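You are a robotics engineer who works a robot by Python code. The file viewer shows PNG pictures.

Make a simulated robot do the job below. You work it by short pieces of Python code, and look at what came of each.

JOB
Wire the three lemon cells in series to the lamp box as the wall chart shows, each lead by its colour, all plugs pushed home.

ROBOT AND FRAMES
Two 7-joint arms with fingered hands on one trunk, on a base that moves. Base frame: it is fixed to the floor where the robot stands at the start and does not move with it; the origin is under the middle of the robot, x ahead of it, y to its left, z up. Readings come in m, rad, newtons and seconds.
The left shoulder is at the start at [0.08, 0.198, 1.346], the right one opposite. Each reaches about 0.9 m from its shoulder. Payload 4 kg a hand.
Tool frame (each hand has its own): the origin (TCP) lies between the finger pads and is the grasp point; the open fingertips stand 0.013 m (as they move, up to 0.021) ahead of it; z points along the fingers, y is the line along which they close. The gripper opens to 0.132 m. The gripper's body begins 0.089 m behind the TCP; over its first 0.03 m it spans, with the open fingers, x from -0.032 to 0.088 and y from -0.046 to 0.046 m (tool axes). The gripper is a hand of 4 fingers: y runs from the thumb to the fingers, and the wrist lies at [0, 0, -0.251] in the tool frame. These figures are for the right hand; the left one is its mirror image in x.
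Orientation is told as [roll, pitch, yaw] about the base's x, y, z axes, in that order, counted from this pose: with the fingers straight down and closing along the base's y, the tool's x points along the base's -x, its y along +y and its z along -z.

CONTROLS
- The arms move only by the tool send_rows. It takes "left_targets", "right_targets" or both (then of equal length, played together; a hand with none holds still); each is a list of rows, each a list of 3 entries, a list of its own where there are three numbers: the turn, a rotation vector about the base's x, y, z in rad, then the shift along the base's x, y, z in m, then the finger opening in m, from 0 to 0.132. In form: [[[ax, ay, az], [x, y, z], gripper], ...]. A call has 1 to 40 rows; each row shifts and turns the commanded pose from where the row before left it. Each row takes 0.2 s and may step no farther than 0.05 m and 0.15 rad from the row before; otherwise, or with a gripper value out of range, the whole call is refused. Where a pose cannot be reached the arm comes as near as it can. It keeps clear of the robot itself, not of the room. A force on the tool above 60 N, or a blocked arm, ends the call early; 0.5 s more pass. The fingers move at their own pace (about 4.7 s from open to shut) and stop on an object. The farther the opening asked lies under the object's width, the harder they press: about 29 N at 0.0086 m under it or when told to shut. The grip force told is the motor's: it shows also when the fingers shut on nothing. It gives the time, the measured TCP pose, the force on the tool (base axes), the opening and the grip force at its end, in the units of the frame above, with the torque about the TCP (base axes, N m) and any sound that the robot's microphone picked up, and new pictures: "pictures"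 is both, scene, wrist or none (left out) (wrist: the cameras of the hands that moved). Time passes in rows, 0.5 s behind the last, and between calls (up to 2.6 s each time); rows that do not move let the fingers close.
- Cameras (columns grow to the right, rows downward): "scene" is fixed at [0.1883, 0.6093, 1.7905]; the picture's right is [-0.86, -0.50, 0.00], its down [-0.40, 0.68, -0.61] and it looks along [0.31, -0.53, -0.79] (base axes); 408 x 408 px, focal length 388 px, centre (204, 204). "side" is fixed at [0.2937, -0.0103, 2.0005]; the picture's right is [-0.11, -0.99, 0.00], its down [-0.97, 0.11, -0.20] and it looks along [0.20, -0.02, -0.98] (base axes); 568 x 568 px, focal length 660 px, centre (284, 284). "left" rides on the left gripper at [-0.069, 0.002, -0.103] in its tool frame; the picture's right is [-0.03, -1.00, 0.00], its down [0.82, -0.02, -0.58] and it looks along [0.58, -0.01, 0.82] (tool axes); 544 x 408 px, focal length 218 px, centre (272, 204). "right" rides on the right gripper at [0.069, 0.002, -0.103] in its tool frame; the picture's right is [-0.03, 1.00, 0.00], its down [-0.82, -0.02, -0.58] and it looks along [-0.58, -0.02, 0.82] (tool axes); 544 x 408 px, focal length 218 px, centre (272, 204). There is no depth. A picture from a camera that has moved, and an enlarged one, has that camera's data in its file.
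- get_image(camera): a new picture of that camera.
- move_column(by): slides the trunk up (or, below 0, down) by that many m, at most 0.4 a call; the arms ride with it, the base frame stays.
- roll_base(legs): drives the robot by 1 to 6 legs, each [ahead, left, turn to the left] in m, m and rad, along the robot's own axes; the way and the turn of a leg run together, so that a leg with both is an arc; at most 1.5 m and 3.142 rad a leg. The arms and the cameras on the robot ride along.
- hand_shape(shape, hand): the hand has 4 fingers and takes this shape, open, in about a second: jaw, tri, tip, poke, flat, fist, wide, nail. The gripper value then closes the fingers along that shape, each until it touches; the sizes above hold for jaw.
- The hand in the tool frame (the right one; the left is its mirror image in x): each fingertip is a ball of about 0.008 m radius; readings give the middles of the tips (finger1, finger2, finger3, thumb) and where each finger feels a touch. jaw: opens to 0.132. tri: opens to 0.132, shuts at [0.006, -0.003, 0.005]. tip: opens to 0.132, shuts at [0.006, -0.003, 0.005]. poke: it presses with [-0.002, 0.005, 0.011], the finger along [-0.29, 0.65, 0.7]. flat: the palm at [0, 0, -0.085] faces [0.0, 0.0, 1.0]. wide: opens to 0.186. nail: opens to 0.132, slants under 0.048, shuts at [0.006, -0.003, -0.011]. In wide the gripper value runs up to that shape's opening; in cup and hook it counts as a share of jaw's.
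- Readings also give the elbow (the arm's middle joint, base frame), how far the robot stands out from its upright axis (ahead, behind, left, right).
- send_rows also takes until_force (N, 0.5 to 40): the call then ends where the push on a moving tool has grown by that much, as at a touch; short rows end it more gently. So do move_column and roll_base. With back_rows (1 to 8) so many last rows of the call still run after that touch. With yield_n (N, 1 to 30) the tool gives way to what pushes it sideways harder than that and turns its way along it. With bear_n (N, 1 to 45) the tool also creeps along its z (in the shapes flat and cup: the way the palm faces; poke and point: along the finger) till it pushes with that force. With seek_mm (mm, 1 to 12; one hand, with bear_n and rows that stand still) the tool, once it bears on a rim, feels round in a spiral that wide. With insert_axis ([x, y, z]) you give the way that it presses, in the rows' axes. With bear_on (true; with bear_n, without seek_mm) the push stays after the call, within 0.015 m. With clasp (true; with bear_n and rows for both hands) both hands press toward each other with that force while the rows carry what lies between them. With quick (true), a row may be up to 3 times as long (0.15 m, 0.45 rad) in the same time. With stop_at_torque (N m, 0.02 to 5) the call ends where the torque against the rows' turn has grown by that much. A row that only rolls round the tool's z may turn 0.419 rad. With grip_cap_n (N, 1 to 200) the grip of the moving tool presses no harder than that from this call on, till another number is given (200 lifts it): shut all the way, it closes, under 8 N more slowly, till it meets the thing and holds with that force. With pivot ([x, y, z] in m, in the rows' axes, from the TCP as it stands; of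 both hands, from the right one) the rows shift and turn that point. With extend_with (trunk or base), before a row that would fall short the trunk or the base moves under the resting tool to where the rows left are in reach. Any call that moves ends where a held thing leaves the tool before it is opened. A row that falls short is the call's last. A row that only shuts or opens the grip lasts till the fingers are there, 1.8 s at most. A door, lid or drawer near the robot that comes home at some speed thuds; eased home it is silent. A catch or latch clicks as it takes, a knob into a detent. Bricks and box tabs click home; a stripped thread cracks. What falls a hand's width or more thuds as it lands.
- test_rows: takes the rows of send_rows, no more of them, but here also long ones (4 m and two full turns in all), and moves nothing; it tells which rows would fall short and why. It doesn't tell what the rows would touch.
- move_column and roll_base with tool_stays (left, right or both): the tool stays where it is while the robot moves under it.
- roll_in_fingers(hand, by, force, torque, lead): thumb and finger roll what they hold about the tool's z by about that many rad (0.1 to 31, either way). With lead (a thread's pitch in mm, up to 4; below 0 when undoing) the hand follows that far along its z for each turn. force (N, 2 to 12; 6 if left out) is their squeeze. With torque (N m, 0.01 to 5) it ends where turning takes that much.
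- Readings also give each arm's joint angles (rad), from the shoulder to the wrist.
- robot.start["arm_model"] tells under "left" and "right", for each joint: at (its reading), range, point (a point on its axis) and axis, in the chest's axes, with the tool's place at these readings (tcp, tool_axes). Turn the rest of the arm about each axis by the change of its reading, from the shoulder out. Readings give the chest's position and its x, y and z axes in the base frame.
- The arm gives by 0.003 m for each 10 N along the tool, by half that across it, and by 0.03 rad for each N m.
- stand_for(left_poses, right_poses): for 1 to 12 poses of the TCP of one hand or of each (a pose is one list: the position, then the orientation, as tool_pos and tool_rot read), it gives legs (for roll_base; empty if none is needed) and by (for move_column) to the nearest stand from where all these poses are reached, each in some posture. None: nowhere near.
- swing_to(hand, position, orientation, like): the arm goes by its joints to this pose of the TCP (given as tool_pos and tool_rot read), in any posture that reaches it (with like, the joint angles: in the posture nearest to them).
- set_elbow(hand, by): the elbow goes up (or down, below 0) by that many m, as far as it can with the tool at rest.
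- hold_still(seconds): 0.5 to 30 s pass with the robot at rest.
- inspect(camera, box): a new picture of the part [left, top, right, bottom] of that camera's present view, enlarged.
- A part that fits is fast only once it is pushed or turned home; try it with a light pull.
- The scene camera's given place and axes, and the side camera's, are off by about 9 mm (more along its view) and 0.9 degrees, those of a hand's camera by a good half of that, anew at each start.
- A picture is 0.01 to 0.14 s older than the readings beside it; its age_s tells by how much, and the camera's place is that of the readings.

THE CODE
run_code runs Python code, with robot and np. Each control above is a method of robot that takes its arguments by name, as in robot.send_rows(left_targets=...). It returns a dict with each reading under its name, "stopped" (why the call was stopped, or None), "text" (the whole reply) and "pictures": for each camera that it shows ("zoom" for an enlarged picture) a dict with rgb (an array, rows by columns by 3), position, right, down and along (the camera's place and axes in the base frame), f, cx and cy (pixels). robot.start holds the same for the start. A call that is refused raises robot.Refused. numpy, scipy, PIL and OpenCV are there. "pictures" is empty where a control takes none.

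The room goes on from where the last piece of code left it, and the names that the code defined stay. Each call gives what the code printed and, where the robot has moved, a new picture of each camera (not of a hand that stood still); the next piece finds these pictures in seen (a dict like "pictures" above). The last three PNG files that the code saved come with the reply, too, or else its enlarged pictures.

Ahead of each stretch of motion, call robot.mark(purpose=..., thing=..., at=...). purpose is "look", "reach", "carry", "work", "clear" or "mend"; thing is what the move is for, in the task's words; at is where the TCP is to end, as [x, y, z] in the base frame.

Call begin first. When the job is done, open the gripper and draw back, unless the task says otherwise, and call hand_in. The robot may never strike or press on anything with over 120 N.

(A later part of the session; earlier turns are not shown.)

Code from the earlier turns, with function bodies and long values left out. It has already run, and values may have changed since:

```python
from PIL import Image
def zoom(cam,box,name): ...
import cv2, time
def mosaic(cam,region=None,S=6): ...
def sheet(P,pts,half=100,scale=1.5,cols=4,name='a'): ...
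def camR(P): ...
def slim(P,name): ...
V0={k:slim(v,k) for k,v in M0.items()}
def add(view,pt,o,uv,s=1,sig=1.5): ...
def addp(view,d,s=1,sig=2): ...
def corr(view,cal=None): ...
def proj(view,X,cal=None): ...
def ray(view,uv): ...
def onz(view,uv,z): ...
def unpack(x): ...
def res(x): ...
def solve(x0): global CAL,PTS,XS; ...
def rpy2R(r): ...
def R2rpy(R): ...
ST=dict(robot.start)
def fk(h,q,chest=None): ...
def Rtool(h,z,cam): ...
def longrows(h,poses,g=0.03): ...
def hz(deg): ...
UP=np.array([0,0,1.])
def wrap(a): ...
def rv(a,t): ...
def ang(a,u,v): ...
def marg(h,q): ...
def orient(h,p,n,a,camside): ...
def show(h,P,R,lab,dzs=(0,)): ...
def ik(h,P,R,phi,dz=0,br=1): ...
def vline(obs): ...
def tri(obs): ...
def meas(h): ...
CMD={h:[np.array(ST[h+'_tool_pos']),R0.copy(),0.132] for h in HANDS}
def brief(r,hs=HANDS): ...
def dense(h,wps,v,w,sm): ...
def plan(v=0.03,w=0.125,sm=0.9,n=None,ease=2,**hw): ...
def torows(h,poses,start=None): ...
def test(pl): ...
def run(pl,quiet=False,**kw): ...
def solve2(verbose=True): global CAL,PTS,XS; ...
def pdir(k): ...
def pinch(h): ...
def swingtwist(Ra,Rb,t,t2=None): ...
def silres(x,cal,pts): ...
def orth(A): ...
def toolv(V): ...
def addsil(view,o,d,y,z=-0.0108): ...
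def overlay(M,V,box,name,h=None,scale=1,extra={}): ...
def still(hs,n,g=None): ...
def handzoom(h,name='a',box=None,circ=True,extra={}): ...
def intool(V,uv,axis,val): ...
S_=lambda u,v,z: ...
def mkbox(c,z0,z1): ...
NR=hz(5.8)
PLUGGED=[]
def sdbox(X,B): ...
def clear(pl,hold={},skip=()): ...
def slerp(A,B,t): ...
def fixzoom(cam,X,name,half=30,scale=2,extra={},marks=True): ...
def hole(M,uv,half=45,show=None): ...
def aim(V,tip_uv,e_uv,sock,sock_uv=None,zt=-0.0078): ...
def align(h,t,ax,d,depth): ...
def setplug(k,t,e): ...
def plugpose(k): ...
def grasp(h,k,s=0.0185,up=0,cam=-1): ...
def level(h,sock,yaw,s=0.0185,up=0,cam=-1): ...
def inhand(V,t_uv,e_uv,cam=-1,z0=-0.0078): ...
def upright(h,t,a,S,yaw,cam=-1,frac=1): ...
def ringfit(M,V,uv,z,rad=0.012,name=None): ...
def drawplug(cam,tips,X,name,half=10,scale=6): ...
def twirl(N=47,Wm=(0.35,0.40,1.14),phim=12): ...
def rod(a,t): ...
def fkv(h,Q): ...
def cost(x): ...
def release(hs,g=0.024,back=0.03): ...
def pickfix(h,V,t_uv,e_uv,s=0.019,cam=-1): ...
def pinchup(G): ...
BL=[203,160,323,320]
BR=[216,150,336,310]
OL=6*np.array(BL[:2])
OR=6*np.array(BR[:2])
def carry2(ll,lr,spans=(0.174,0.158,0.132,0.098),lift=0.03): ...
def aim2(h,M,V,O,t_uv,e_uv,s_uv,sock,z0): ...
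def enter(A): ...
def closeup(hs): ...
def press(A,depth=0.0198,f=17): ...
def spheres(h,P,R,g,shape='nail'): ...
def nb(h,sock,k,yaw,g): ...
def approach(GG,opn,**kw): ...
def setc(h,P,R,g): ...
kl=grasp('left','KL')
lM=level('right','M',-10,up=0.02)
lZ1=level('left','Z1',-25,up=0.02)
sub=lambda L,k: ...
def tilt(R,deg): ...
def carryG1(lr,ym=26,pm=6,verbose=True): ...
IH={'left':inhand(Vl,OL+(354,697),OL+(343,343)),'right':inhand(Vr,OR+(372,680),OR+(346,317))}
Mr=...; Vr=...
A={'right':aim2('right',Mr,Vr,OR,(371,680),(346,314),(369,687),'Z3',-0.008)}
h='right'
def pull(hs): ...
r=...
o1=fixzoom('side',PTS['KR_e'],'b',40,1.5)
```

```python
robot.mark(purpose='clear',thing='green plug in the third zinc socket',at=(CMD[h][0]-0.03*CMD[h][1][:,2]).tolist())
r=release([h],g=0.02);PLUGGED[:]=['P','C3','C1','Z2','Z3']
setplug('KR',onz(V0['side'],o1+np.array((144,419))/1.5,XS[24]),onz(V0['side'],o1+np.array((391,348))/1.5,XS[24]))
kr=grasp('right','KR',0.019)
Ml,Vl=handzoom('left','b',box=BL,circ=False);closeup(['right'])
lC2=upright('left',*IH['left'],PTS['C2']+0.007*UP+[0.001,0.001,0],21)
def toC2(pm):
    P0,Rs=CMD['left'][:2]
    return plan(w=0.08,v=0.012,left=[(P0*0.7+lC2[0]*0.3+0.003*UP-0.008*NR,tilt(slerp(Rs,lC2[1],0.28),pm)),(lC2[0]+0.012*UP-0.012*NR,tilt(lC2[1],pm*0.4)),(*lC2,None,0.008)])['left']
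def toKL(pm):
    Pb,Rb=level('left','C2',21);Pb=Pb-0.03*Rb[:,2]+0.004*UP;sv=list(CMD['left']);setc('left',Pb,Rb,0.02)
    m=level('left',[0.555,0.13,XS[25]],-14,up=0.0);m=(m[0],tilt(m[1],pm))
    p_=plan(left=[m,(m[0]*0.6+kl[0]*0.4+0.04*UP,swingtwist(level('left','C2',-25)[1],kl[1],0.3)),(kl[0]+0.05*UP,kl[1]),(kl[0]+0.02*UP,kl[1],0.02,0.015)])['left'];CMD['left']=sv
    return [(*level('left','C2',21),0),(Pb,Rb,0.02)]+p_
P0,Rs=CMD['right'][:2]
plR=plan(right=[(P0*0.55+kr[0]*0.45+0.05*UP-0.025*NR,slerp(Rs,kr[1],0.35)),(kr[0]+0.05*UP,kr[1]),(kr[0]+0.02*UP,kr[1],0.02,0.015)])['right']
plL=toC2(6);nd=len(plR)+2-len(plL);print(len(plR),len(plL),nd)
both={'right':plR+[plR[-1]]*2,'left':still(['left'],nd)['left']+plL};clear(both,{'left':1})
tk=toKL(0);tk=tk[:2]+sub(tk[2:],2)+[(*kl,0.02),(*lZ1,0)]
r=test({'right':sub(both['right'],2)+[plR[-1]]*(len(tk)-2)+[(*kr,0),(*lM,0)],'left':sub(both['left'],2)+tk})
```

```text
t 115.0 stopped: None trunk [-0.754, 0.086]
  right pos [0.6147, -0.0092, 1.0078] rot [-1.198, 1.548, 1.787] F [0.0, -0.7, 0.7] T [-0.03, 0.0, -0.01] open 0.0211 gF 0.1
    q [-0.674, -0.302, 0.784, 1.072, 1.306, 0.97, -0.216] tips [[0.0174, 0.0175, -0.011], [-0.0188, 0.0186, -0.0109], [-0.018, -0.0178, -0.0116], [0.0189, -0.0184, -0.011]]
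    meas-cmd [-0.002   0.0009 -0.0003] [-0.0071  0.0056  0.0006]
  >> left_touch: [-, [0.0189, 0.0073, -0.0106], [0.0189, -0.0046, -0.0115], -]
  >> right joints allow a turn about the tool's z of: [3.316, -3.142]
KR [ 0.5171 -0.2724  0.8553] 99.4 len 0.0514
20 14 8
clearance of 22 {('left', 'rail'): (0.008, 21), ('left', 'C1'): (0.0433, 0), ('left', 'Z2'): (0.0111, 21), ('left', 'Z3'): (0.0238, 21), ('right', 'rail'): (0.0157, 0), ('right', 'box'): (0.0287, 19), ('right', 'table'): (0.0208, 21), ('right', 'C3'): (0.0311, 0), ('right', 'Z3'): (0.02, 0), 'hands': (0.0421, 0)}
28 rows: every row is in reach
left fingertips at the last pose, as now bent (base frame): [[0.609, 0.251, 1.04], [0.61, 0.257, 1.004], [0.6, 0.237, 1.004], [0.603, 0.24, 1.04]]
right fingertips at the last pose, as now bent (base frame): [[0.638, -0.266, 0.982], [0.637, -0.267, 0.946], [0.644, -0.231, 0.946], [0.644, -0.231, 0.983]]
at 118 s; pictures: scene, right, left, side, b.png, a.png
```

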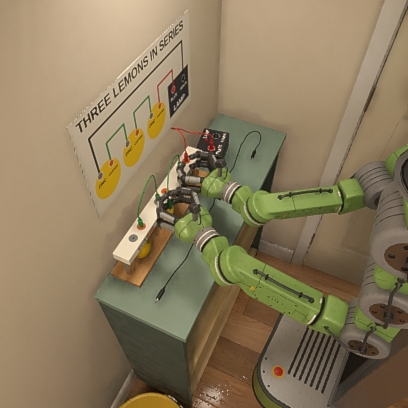

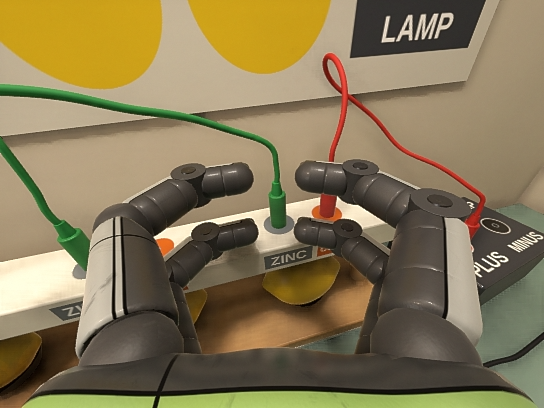

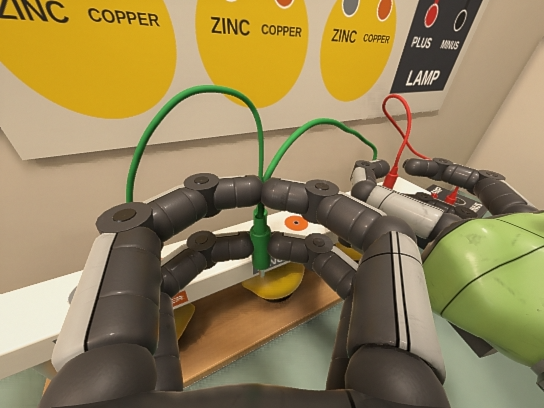

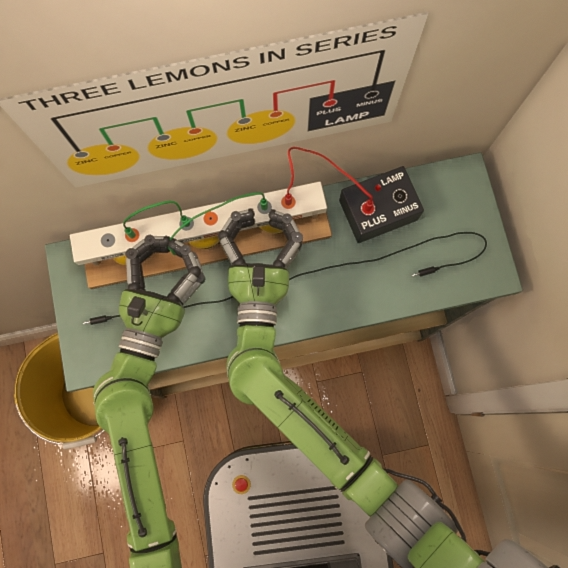

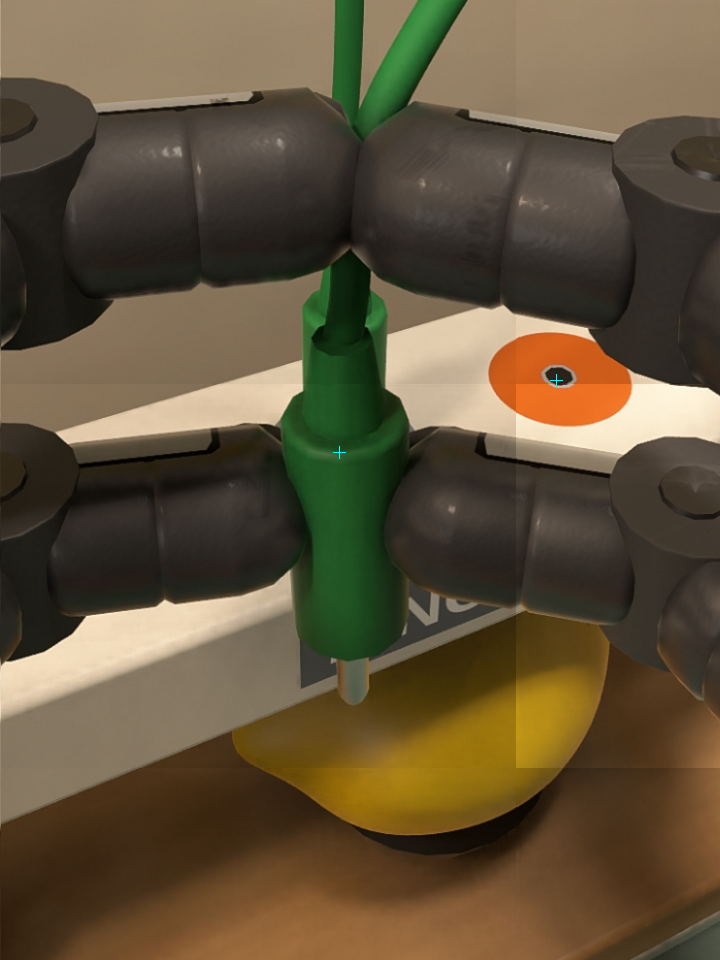

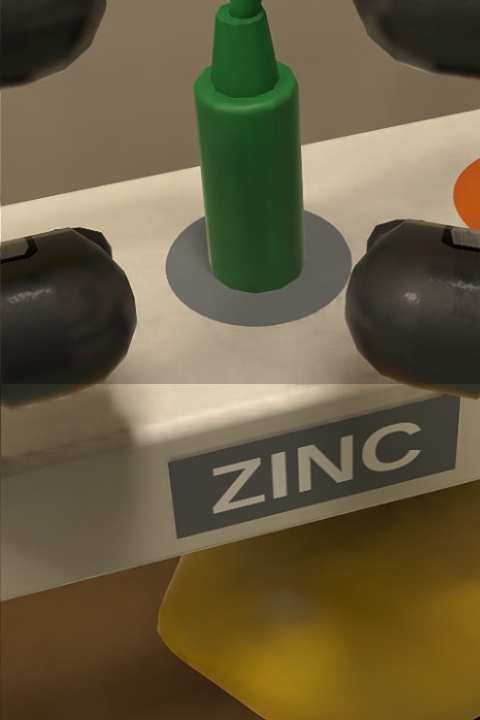

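```python
IH['left']=inhand(Vl,OL+(353,702),OL+(343,338),z0=-0.008)
lC2=upright('left',*IH['left'],PTS['C2']+0.007*UP+[0.001,0.001,0],21);plL=toC2(6);nd=len(plR)+2-len(plL)
both={'right':plR+[plR[-1]]*2,'left':still(['left'],nd)['left']+plL}
robot.mark(purpose='carry',thing='second green lead, left plug to the second copper socket',at=lC2[0].tolist())
r=run(both)
Ml,Vl=handzoom('left','a',box=BL,circ=False)
o_si=fixzoom('side',PTS['C2']+0.03*UP,'c',60,1)
```

```text
left tip [ 0.0511  0.0001 -0.0093] end [-0.0005  0.0015 -0.0073] axis [ 0.999  -0.0258 -0.0378]
t 124.2 stopped: None trunk [-0.754, 0.086]
  right pos [0.5208, -0.3092, 0.8681] rot [0.004, 0.0, 1.743] F [0.2, 1.3, 0.0] T [0.01, 0.01, 0.01] open 0.0208 gF 0.2
    q [0.248, -0.096, 1.115, 0.667, 2.435, 2.082, -1.126] tips [[0.0174, 0.0175, -0.011], [-0.0188, 0.0186, -0.0109], [-0.018, -0.0178, -0.0116], [0.0189, -0.0184, -0.011]]
    meas-cmd [-0.0024 -0.0003  0.001 ] [-0.0007  0.0039  0.0079]
  left pos [0.6344, 0.0764, 1.0237] rot [2.587, -1.523, -2.22] F [-0.2, 0.6, 0.4] T [-0.01, 0.01, -0.01] open 0.0005 gF 14.3
    q [-0.586, -0.185, 0.634, 1.147, 1.234, 1.115, -0.325] tips [[-0.0185, 0.0068, -0.0092], [0.0174, 0.0121, -0.0119], [0.0176, -0.01, -0.0122], [-0.0178, -0.0058, -0.0114]]
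    meas-cmd [-0.0005 -0.0026 -0.0016] [ 0.0004 -0.0029  0.0004]
  >> left_touch: [-, [0.0179, 0.0073, -0.0108], [0.0189, -0.0055, -0.0113], -]
  >> left joints allow a turn about the tool's z of: [2.967, -3.316]
  >> right joints allow a turn about the tool's z of: [4.363, -1.92]
side origin 888 912 scale 1
at 124 s; pictures: scene, right, left, side, a.png, c.png
```

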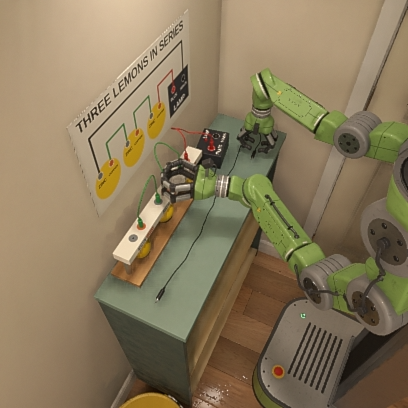

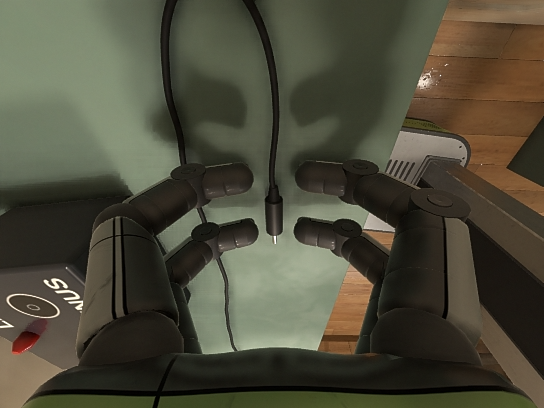

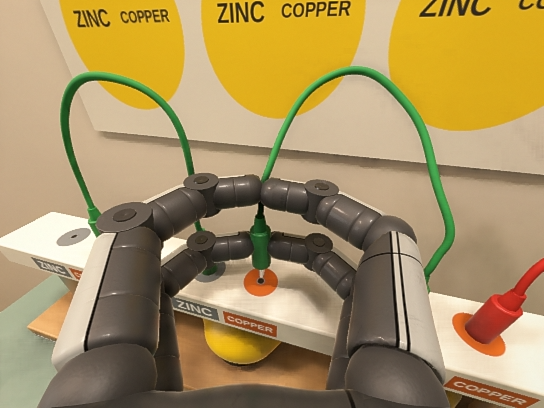

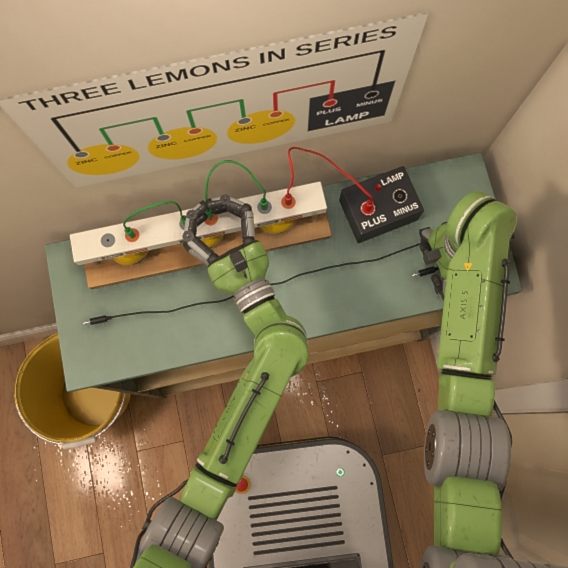

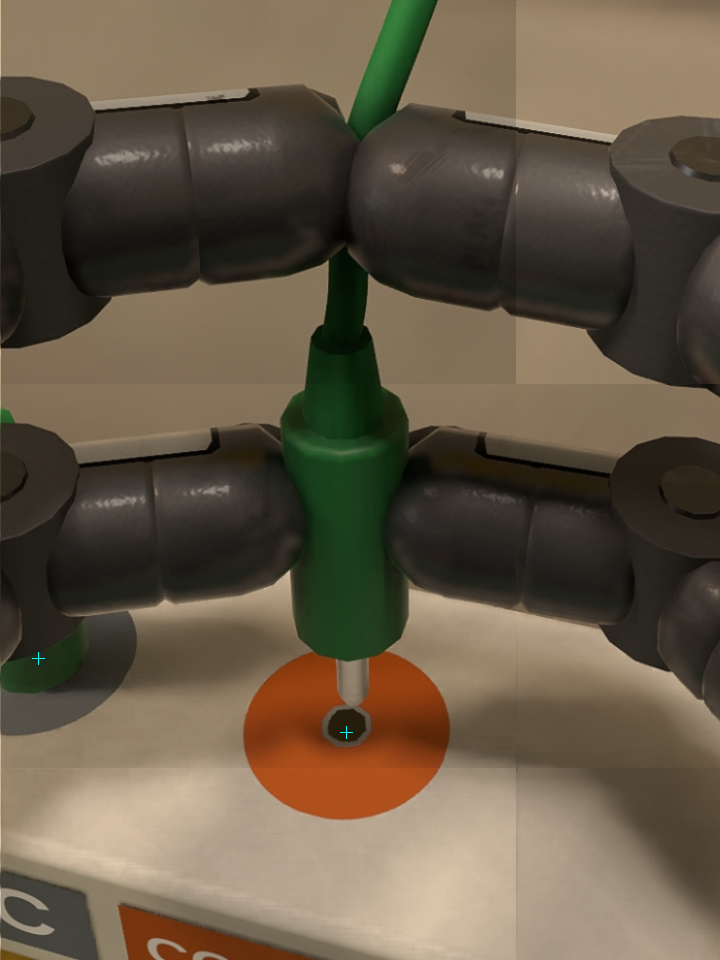

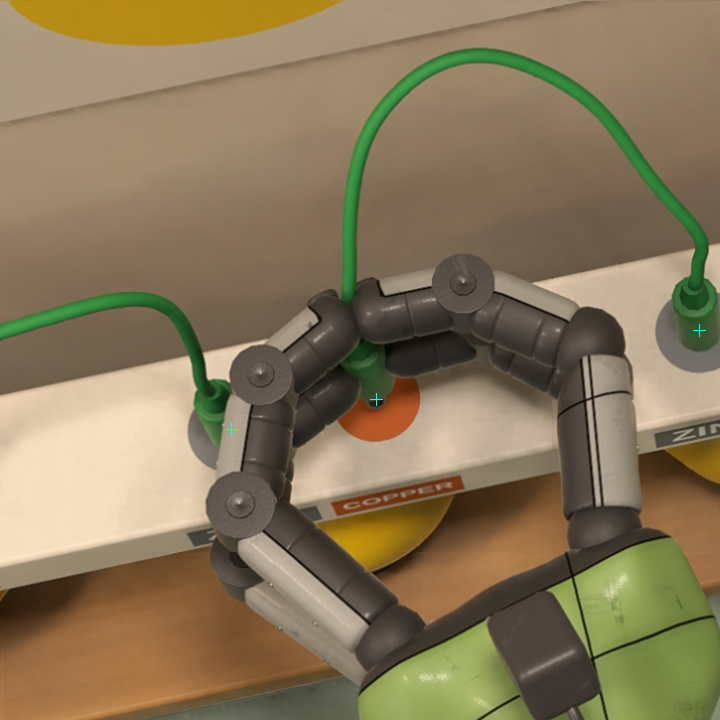

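```python
h='left'
A={h:aim2(h,Ml,Vl,OL,(353,704),(341,338),(347,726),'C2',-0.008)}
drawplug('side',[(A[h]['T'],A[h]['A'])],PTS['C2']+0.025*UP,'b')
if np.linalg.norm(A[h]['d'][:2])<0.0025:
    robot.mark(purpose='work',thing='green plug into the second copper socket',at=(A[h]['P']-0.014*UP).tolist())
    r=enter(A);closeup([h])
```

```text
left tip [ 0.0512  0.0001 -0.0095] end [-0.0004  0.0016 -0.0072] axis [ 0.9986 -0.0297 -0.044 ]
ring r 0.01212 inliers 107 plane [0.6273 0.077  0.9669] by size [0.6264 0.0765 0.9681] hole [0.6273 0.0769 0.9669]
left tip->socket [ 0.0001  0.001  -0.0045] in tool [0.0045 0.0008 0.0002] axis [-0.0037 -0.0055 -1.    ]
t 125.7 stopped: None trunk [-0.754, 0.086]
  left pos [0.6324, 0.0773, 1.017] rot [2.587, -1.523, -2.22] F [-0.7, 0.1, 0.4] T [-0.01, 0.01, 0.01] open 0.0005 gF 13.6
    q [-0.586, -0.178, 0.618, 1.136, 1.22, 1.115, -0.302] tips [[-0.0185, 0.0068, -0.0092], [0.0174, 0.0121, -0.0119], [0.0176, -0.01, -0.0122], [-0.0178, -0.0058, -0.0114]]
    meas-cmd [-0.0024 -0.0024 -0.0008] [-0.005   0.0008  0.0004]
  >> left_touch: [-, [0.0183, 0.0073, -0.0102], [0.0192, -0.0038, -0.0112], -]
  >> left joints allow a turn about the tool's z of: [2.967, -3.316]
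at 126 s; pictures: scene, left, side, b.png, a.png
```

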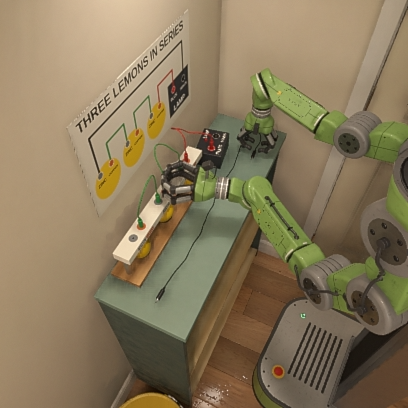

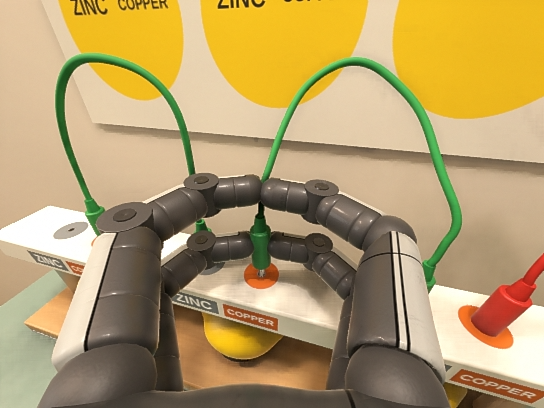

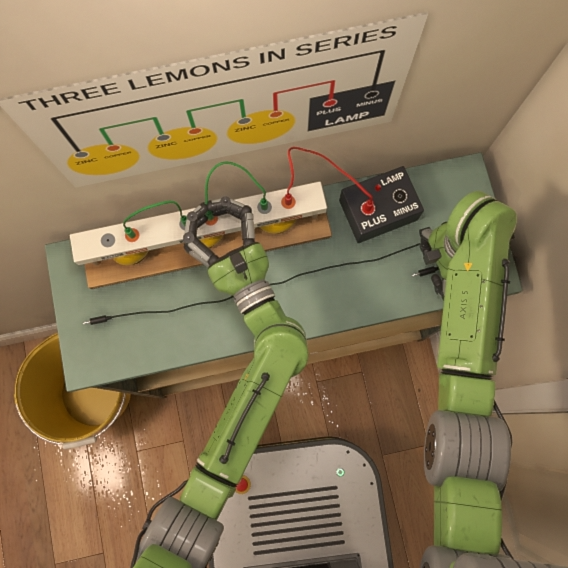

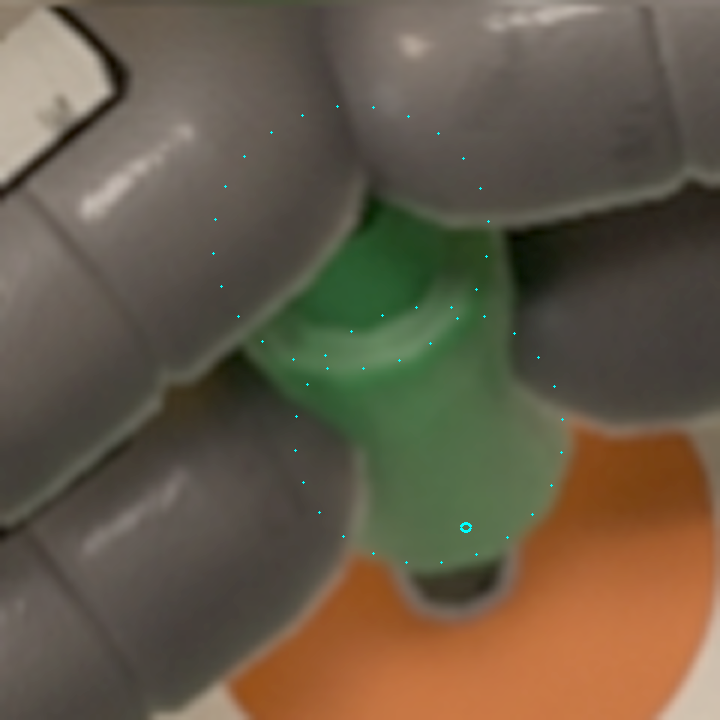

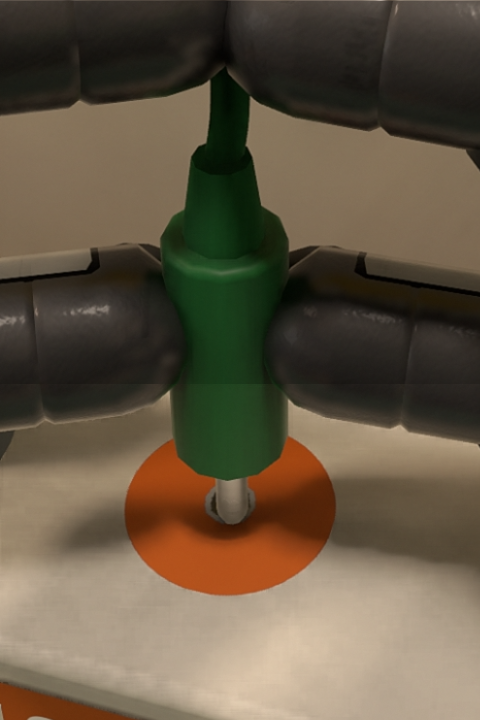

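```python
Ml=mosaic('left',BL);Vl=slim(Ml,'left')
A={h:aim2(h,Ml,Vl,OL,(353,702),(341,338),(350,683),'C2',-0.008)}
drawplug('side',[(A[h]['T'],A[h]['A'])],PTS['C2']+0.025*UP,'b')
Image.fromarray(cv2.resize(Ml['rgb'][OL[1]+620:OL[1]+740,OL[0]+290:OL[0]+410],None,fx=5,fy=5,interpolation=cv2.INTER_CUBIC)).save('a.png')
```

```text
left tip [ 0.0511  0.0001 -0.0093] end [-0.0005  0.0016 -0.0073] axis [ 0.9989 -0.0294 -0.0377]
ring r 0.01206 inliers 99 plane [0.6267 0.076  0.9669] by size [0.6263 0.0758 0.9674] hole [0.6267 0.076  0.9669]
left tip->socket [0.0006 0.0006 0.0023] in tool [-0.0023  0.0004  0.0008] axis [ 0.0022 -0.0036 -1.    ]
at 126 s; pictures: b.png, a.png
```

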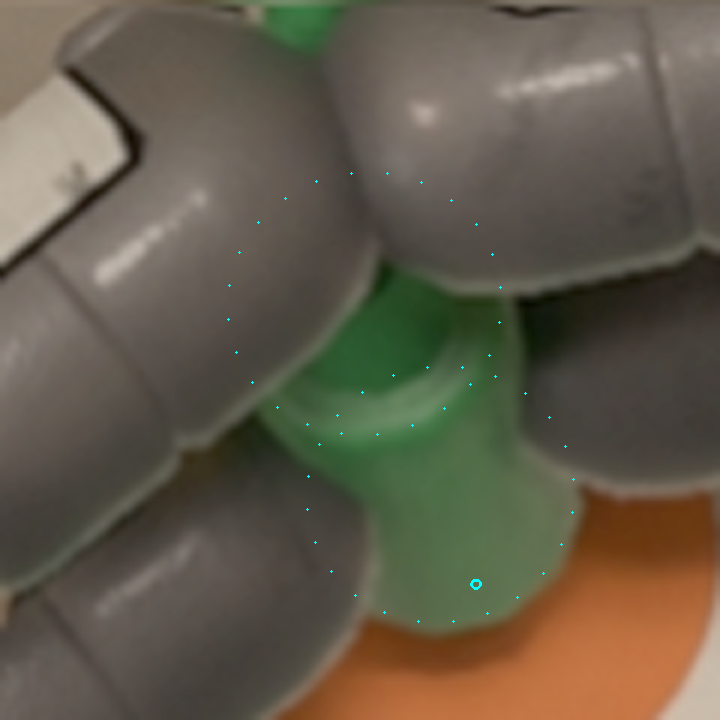

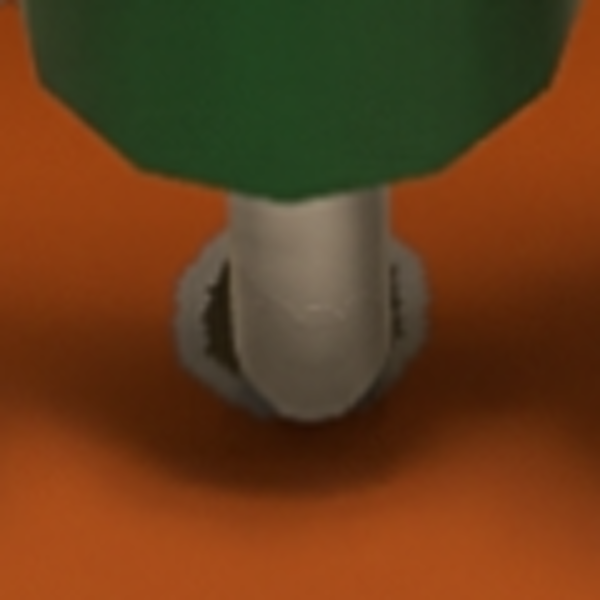

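```python
A[h]['P']=CMD[h][0]+np.array([0.0009,0.0005,0.002]);A[h]['R']=CMD[h][1];a=A[h]
r=run(plan(v=0.0013,ease=0,sm=0.3,left=[(np.r_[a['P'][:2],CMD[h][0][2]-0.0005],a['R']),(a['P']-0.006*UP,a['R'])]),until_force=4);closeup([h])
```

```text
t 126.7 stopped: None trunk [-0.754, 0.086]
  left pos [0.6336, 0.0788, 1.0151] rot [2.598, -1.523, -2.231] F [-0.9, 0.2, 1.4] T [-0.01, 0.02, -0.01] open 0.0005 gF 14.1
    q [-0.581, -0.169, 0.609, 1.127, 1.215, 1.11, -0.288] tips [[-0.0185, 0.0068, -0.0092], [0.0174, 0.0121, -0.0119], [0.0176, -0.01, -0.0122], [-0.0178, -0.0058, -0.0114]]
    meas-cmd [-0.0021 -0.0014  0.0013] [-0.0053  0.0004  0.0004]
  >> left_touch: [-, [0.018, 0.0063, -0.0108], [0.0192, -0.005, -0.0118], -]
  >> left joints allow a turn about the tool's z of: [2.967, -3.316]
at 127 s; pictures: scene, left, side, a.png
```

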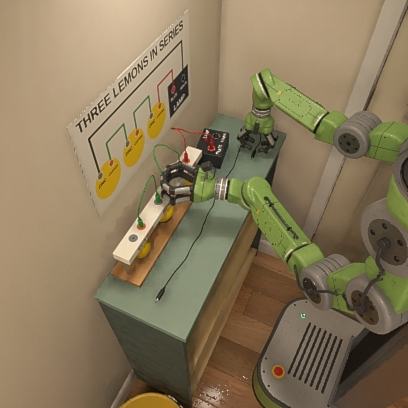

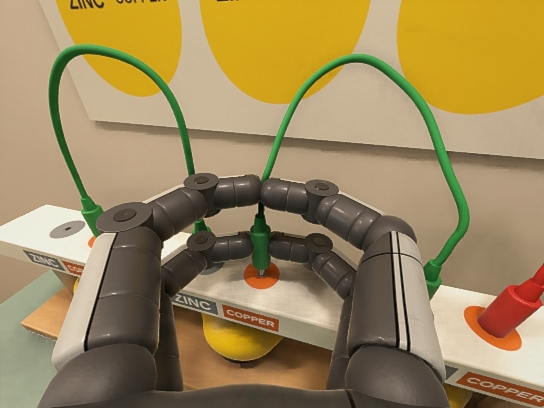

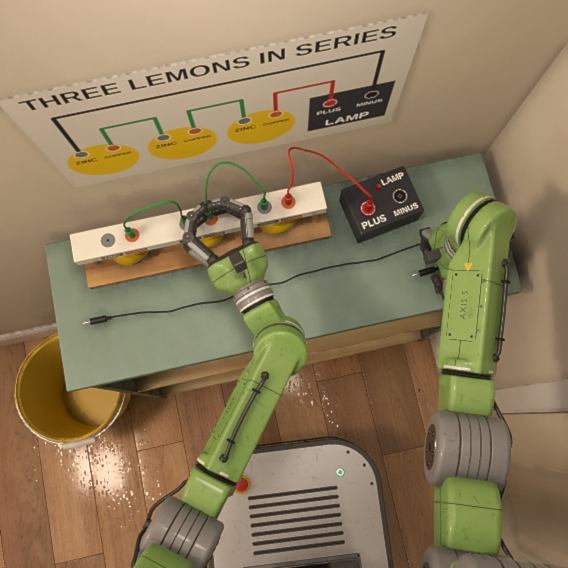

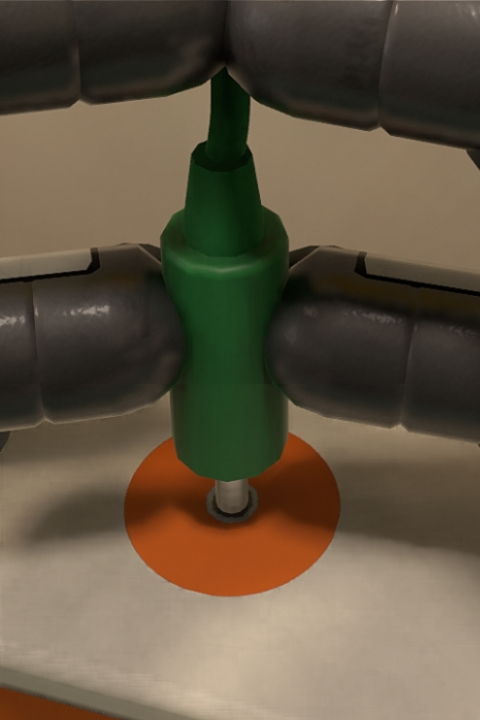

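```python
A[h]['P']=A[h]['P']+[-0.0004,-0.0001,-0.001]
r=press(A)
if 'snap' in r['text'] and not r['stopped']: r=pull([h])
closeup([h])
o1=fixzoom('side',PTS['KL_e'],'b',40,1.5)
```

```text
t 132.6 stopped: None trunk [-0.754, 0.086]
  left pos [0.6349, 0.0755, 1.0026] rot [2.56, -1.517, -2.192] F [-2.0, 1.3, 9.5] T [0.03, 0.12, -0.06] open 0.0 gF 21.9
    q [-0.579, -0.145, 0.578, 1.096, 1.185, 1.112, -0.246] tips [[-0.018, 0.0067, -0.0101], [0.0174, 0.0121, -0.0119], [0.0176, -0.01, -0.0122], [-0.0178, -0.0058, -0.0114]]
    meas-cmd [-0.0004 -0.0046  0.0036] [ 0.0006 -0.0016  0.0015]
  >> left_mean force: [-1.19, 1.15, 9.55]
  >> left_touch: [-, [0.018, 0.0062, -0.0112], [0.0184, -0.0055, -0.0113], -]
  >> right_mean force: [0.41, 0.09, -0.18]
  >> left joints allow a turn about the tool's z of: [2.967, -3.316]
  >> heard: snap
t 133.2 stopped: None trunk [-0.754, 0.086]
  left pos [0.6348, 0.0772, 1.0034] rot [2.43, -1.519, -2.065] F [-0.9, 0.2, -3.2] T [-0.02, -0.04, -0.02] open 0.0 gF 21.9
    q [-0.581, -0.157, 0.59, 1.107, 1.197, 1.112, -0.264] tips [[-0.018, 0.0067, -0.0101], [0.0174, 0.0121, -0.0119], [0.0176, -0.01, -0.0122], [-0.0178, -0.0058, -0.0114]]
    meas-cmd [-0.0005 -0.0029 -0.0034] [ 0.0026  0.0052 -0.0014]
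  >> left_touch: [-, [0.0183, 0.0073, -0.0106], [0.019, -0.0053, -0.0109], -]
  >> left joints allow a turn about the tool's z of: [2.967, -3.316]
side origin 420 1656 scale 1.5
at 133 s; pictures: scene, left, side, a.png, b.png
```

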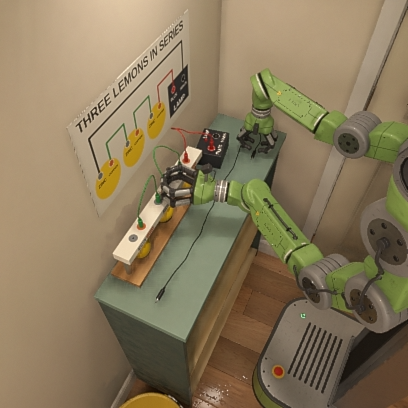

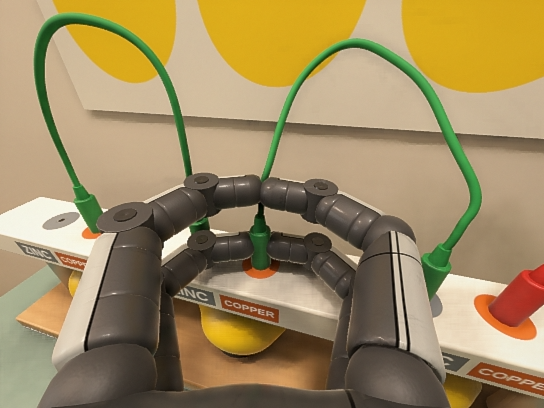

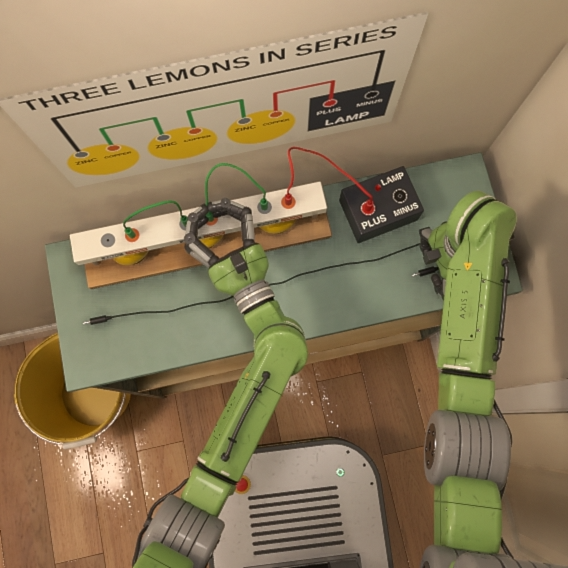

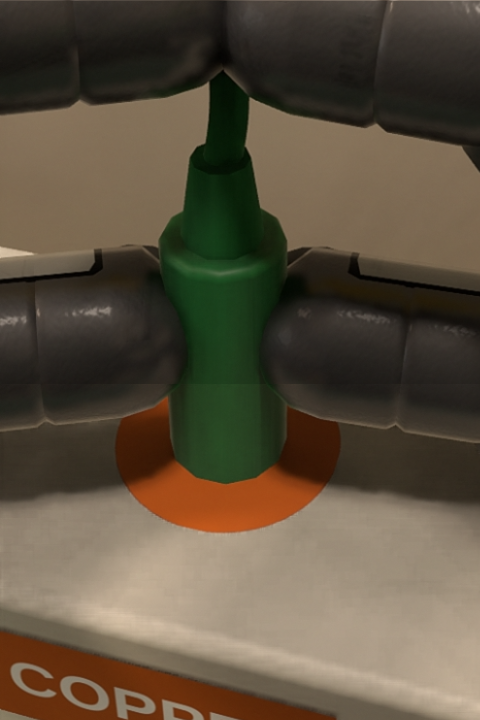

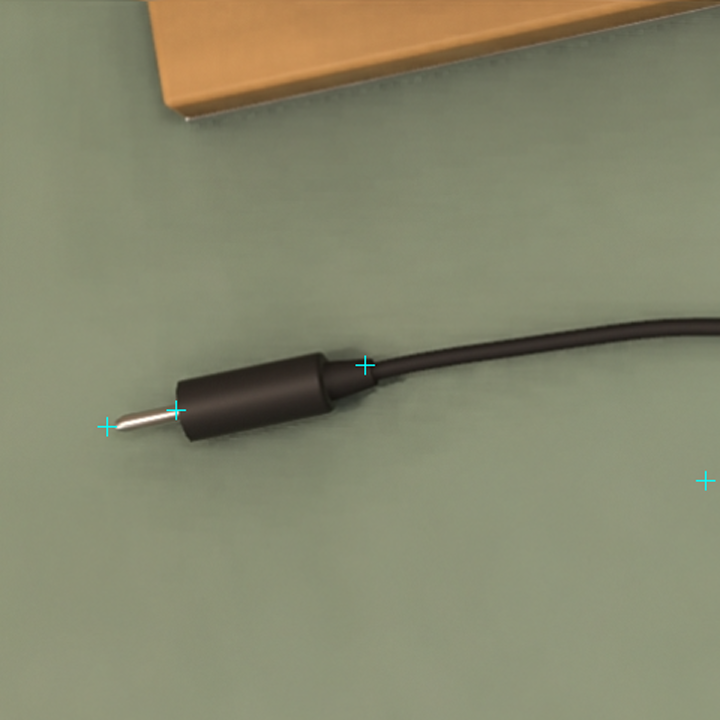

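```python
robot.mark(purpose='clear',thing='green plug in the second copper socket',at=(CMD[h][0]-0.03*CMD[h][1][:,2]).tolist())
r=release([h],g=0.02);PLUGGED[:]=['P','C3','C1','Z2','Z3','C2']
closeup([h])
setplug('KL',onz(V0['side'],o1+np.array((115,426))/1.5,XS[24]),onz(V0['side'],o1+np.array((373,373))/1.5,XS[24]))
kl=grasp('left','KL',0.0185);kl=(kl[0]+[0.001,0.002,0],kl[1])
m=level('left',[0.555,0.13,XS[25]],-14,up=0.0)
plL=plan(left=[m,(m[0]*0.6+kl[0]*0.4+0.04*UP-0.012*NR,swingtwist(level('left','C2',-25)[1],kl[1],0.3)),(kl[0]+0.05*UP-0.004*NR,kl[1]),(kl[0]+0.02*UP,kl[1],0.02,0.015)])
clear(plL);clear({'left':[(*kl,0.02)],'right':[(*kr,0.02)]})
r=test({'left':plL['left']+[(*kl,0.02),(*lZ1,0)]})
if 'every row' in r['text']:
    robot.mark(purpose='reach',thing='black lead, both plugs',at=kl[0].tolist())
    r=run(plL)
    Ml,Vl=handzoom('left','b',box=BL);Mr,Vr=handzoom('right','c',box=BR)
```

```text
t 135.1 stopped: None trunk [-0.754, 0.086]
  left pos [0.6059, 0.0679, 1.0062] rot [2.497, -1.52, -2.131] F [-0.3, -0.3, 0.8] T [0.0, 0.01, -0.02] open 0.0204 gF 0.0
    q [-0.646, -0.229, 0.613, 1.166, 1.182, 1.189, -0.304] tips [[-0.0187, 0.0177, -0.0106], [0.0176, 0.0176, -0.0102], [0.0182, -0.0195, -0.0111], [-0.018, -0.018, -0.0114]]
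    meas-cmd [-0.0014 -0.0014 -0.0014] [-0.      0.0028 -0.0005]
  >> left joints allow a turn about the tool's z of: [2.967, -3.316]
KL [0.4998 0.3139 0.8553] 95.0 len 0.0509
clearance of 25 {('left', 'rail'): (0.0116, 24), ('left', 'board'): (0.0191, 24), ('left', 'table'): (0.0208, 24), ('left', 'Z2'): (0.0292, 1), ('left', 'Z3'): (0.0424, 0), ('left', 'C2'): (0.0207, 0)}
clearance of 1 {('left', 'rail'): (0.0116, 0), ('left', 'board'): (0.0068, 0), ('left', 'table'): (0.0008, 0), ('right', 'box'): (0.0283, 0), ('right', 'table'): (0.0008, 0)}
27 rows: every row is in reach
left fingertips at the last pose, as now bent (base frame): [[0.614, 0.261, 1.041], [0.615, 0.261, 1.005], [0.598, 0.228, 1.005], [0.599, 0.229, 1.041]]
t 137.7 stopped: stopped in row 9 (left hand): the arm was blocked (arm near the robot's body); the commanded pose is now the measured one trunk [-0.751, 0.089]
  left pos [0.553, 0.1404, 0.9966] rot [0.653, -1.434, -0.95] F [-0.5, 0.7, 0.2] T [0.03, -0.01, 0.01] open 0.0204 gF 0.1
    q [0.066, -0.749, 0.78, 1.567, 1.318, -0.442, 0.38] tips [[-0.0187, 0.0177, -0.0106], [0.0176, 0.0176, -0.0102], [0.0182, -0.0195, -0.0111], [-0.018, -0.018, -0.0114]]
    meas-cmd [ 0.049  -0.1391  0.1295] [-1.1433 -1.0125  0.895 ]
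  >> left joints allow a turn about the tool's z of: [3.665, -3.316]
  >> stops so far: 1
  >> stopped in row 9 (left hand): the arm was blocked (arm near the robot's body); the commanded pose is now the measured one
at 138 s; pictures: scene, left, side, a.png, b.png, c.png
```

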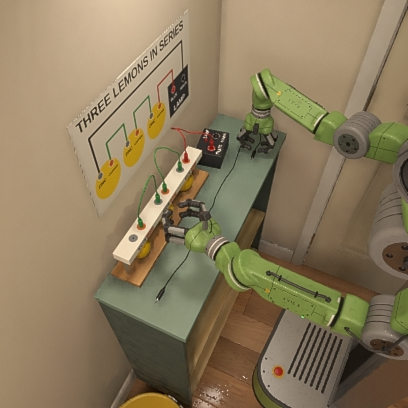

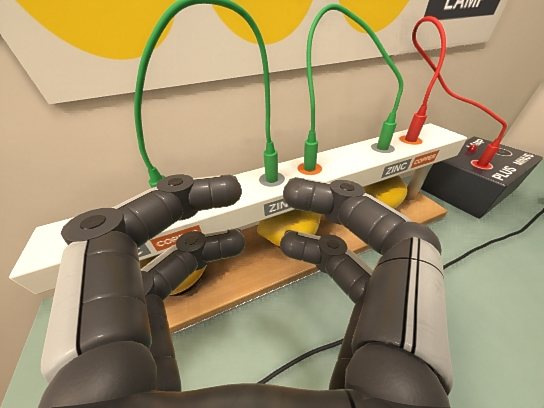

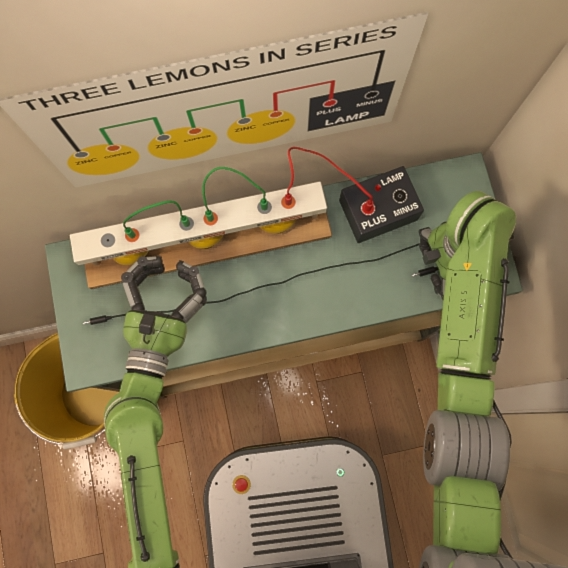

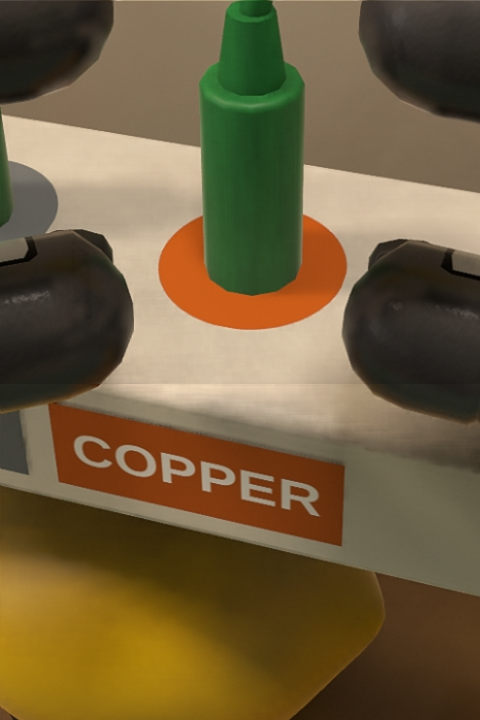

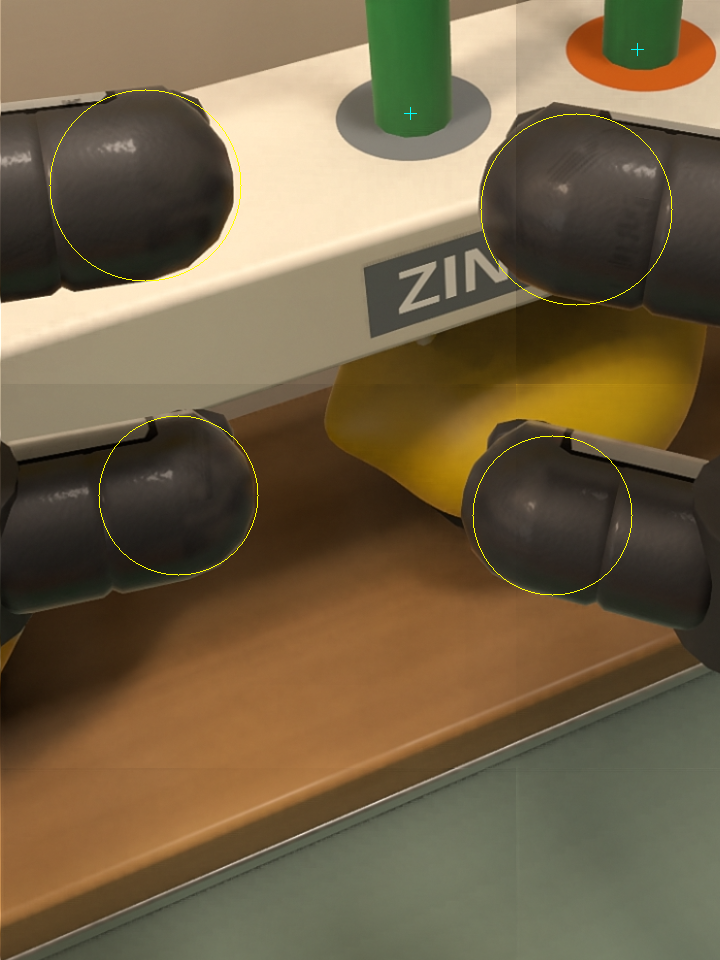

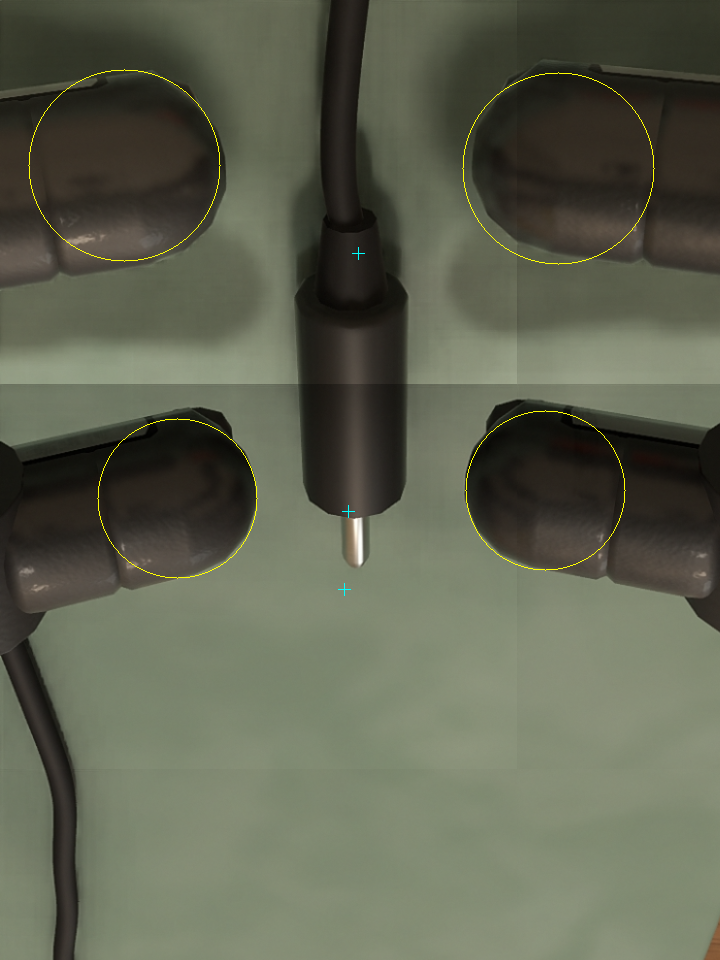

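```python
P0,Rs=meas('left');setc('left',P0,Rs,0.02);print(ST['left_elbow'],fk('left',ST['left_joint angles'])[2])
plL=plan(left=[([0.54,0.165,0.975],swingtwist(Rs,kl[1],0.4)),(kl[0]+0.05*UP-0.004*NR,kl[1]),(kl[0]+0.02*UP,kl[1],0.02,0.015)])
print(np.array([P-0.251*R[:,2] for P,R,g_ in plL['left']])[::2]);clear(plL)
r=test({'left':plL['left']+[(*kl,0.02),(*lZ1,0)]})
if 'every row' in r['text']:
    robot.mark(purpose='reach',thing='black lead, both plugs',at=kl[0].tolist())
    r=run(plL)
    if r['stopped']: setc('left',*meas('left'),0.02)
    Ml,Vl=handzoom('left','b',box=BL);Mr,Vr=handzoom('right','c',box=BR)
```

```text
[0.0073, 0.1921, 1.0527] [[ 0.081   0.1957  1.4434]
 [ 0.0809  0.1958  1.3434]
 [-0.0332  0.1885  1.2204]
 [ 0.0079  0.1914  1.0536]
 [ 0.1063  0.1979  1.0203]
 [ 0.3132  0.2117  1.0259]
 [ 0.3799  0.1917  1.0183]]
[[0.3148 0.2151 1.0306]
 [0.3215 0.2246 1.0642]
 [0.3355 0.2274 1.1023]
 [0.3558 0.2287 1.1335]
 [0.3831 0.2488 1.1518]
 [0.4157 0.2675 1.1615]
 [0.4505 0.2778 1.163 ]
 [0.4838 0.2803 1.1545]
 [0.5013 0.2794 1.1322]
 [0.504  0.2795 1.1181]]
clearance of 19 {('left', 'rail'): (0.0116, 18), ('left', 'board'): (0.0191, 18), ('left', 'table'): (0.0208, 18), ('left', 'C1'): (0.0473, 8)}
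21 rows: every row is in reach
left fingertips at the last pose, as now bent (base frame): [[0.615, 0.263, 1.042], [0.616, 0.262, 1.006], [0.6, 0.229, 1.006], [0.6, 0.23, 1.042]]
t 140.2 stopped: stopped in row 9 (left hand): the arm was blocked (arm near the robot's body); the commanded pose is now the measured one trunk [-0.748, 0.092]
  left pos [0.5404, 0.1675, 0.973] rot [0.533, -0.744, -1.039] F [0.0, -0.1, -0.1] T [-0.02, -0.04, -0.01] open 0.0204 gF 0.0
    q [0.117, -0.846, 1.241, 1.447, 0.728, -1.222, 0.908] tips [[-0.0187, 0.0177, -0.0106], [0.0176, 0.0176, -0.0102], [0.0182, -0.0195, -0.0111], [-0.018, -0.018, -0.0114]]
    meas-cmd [ 0.0364 -0.112   0.1059] [-0.5448 -0.7159  0.6122]
  >> left joints allow a turn about the tool's z of: [4.014, -0.524]
  >> stops so far: 2
  >> stopped in row 9 (left hand): the arm was blocked (arm near the robot's body); the commanded pose is now the measured one
at 140 s; pictures: scene, left, side, b.png, c.png
```

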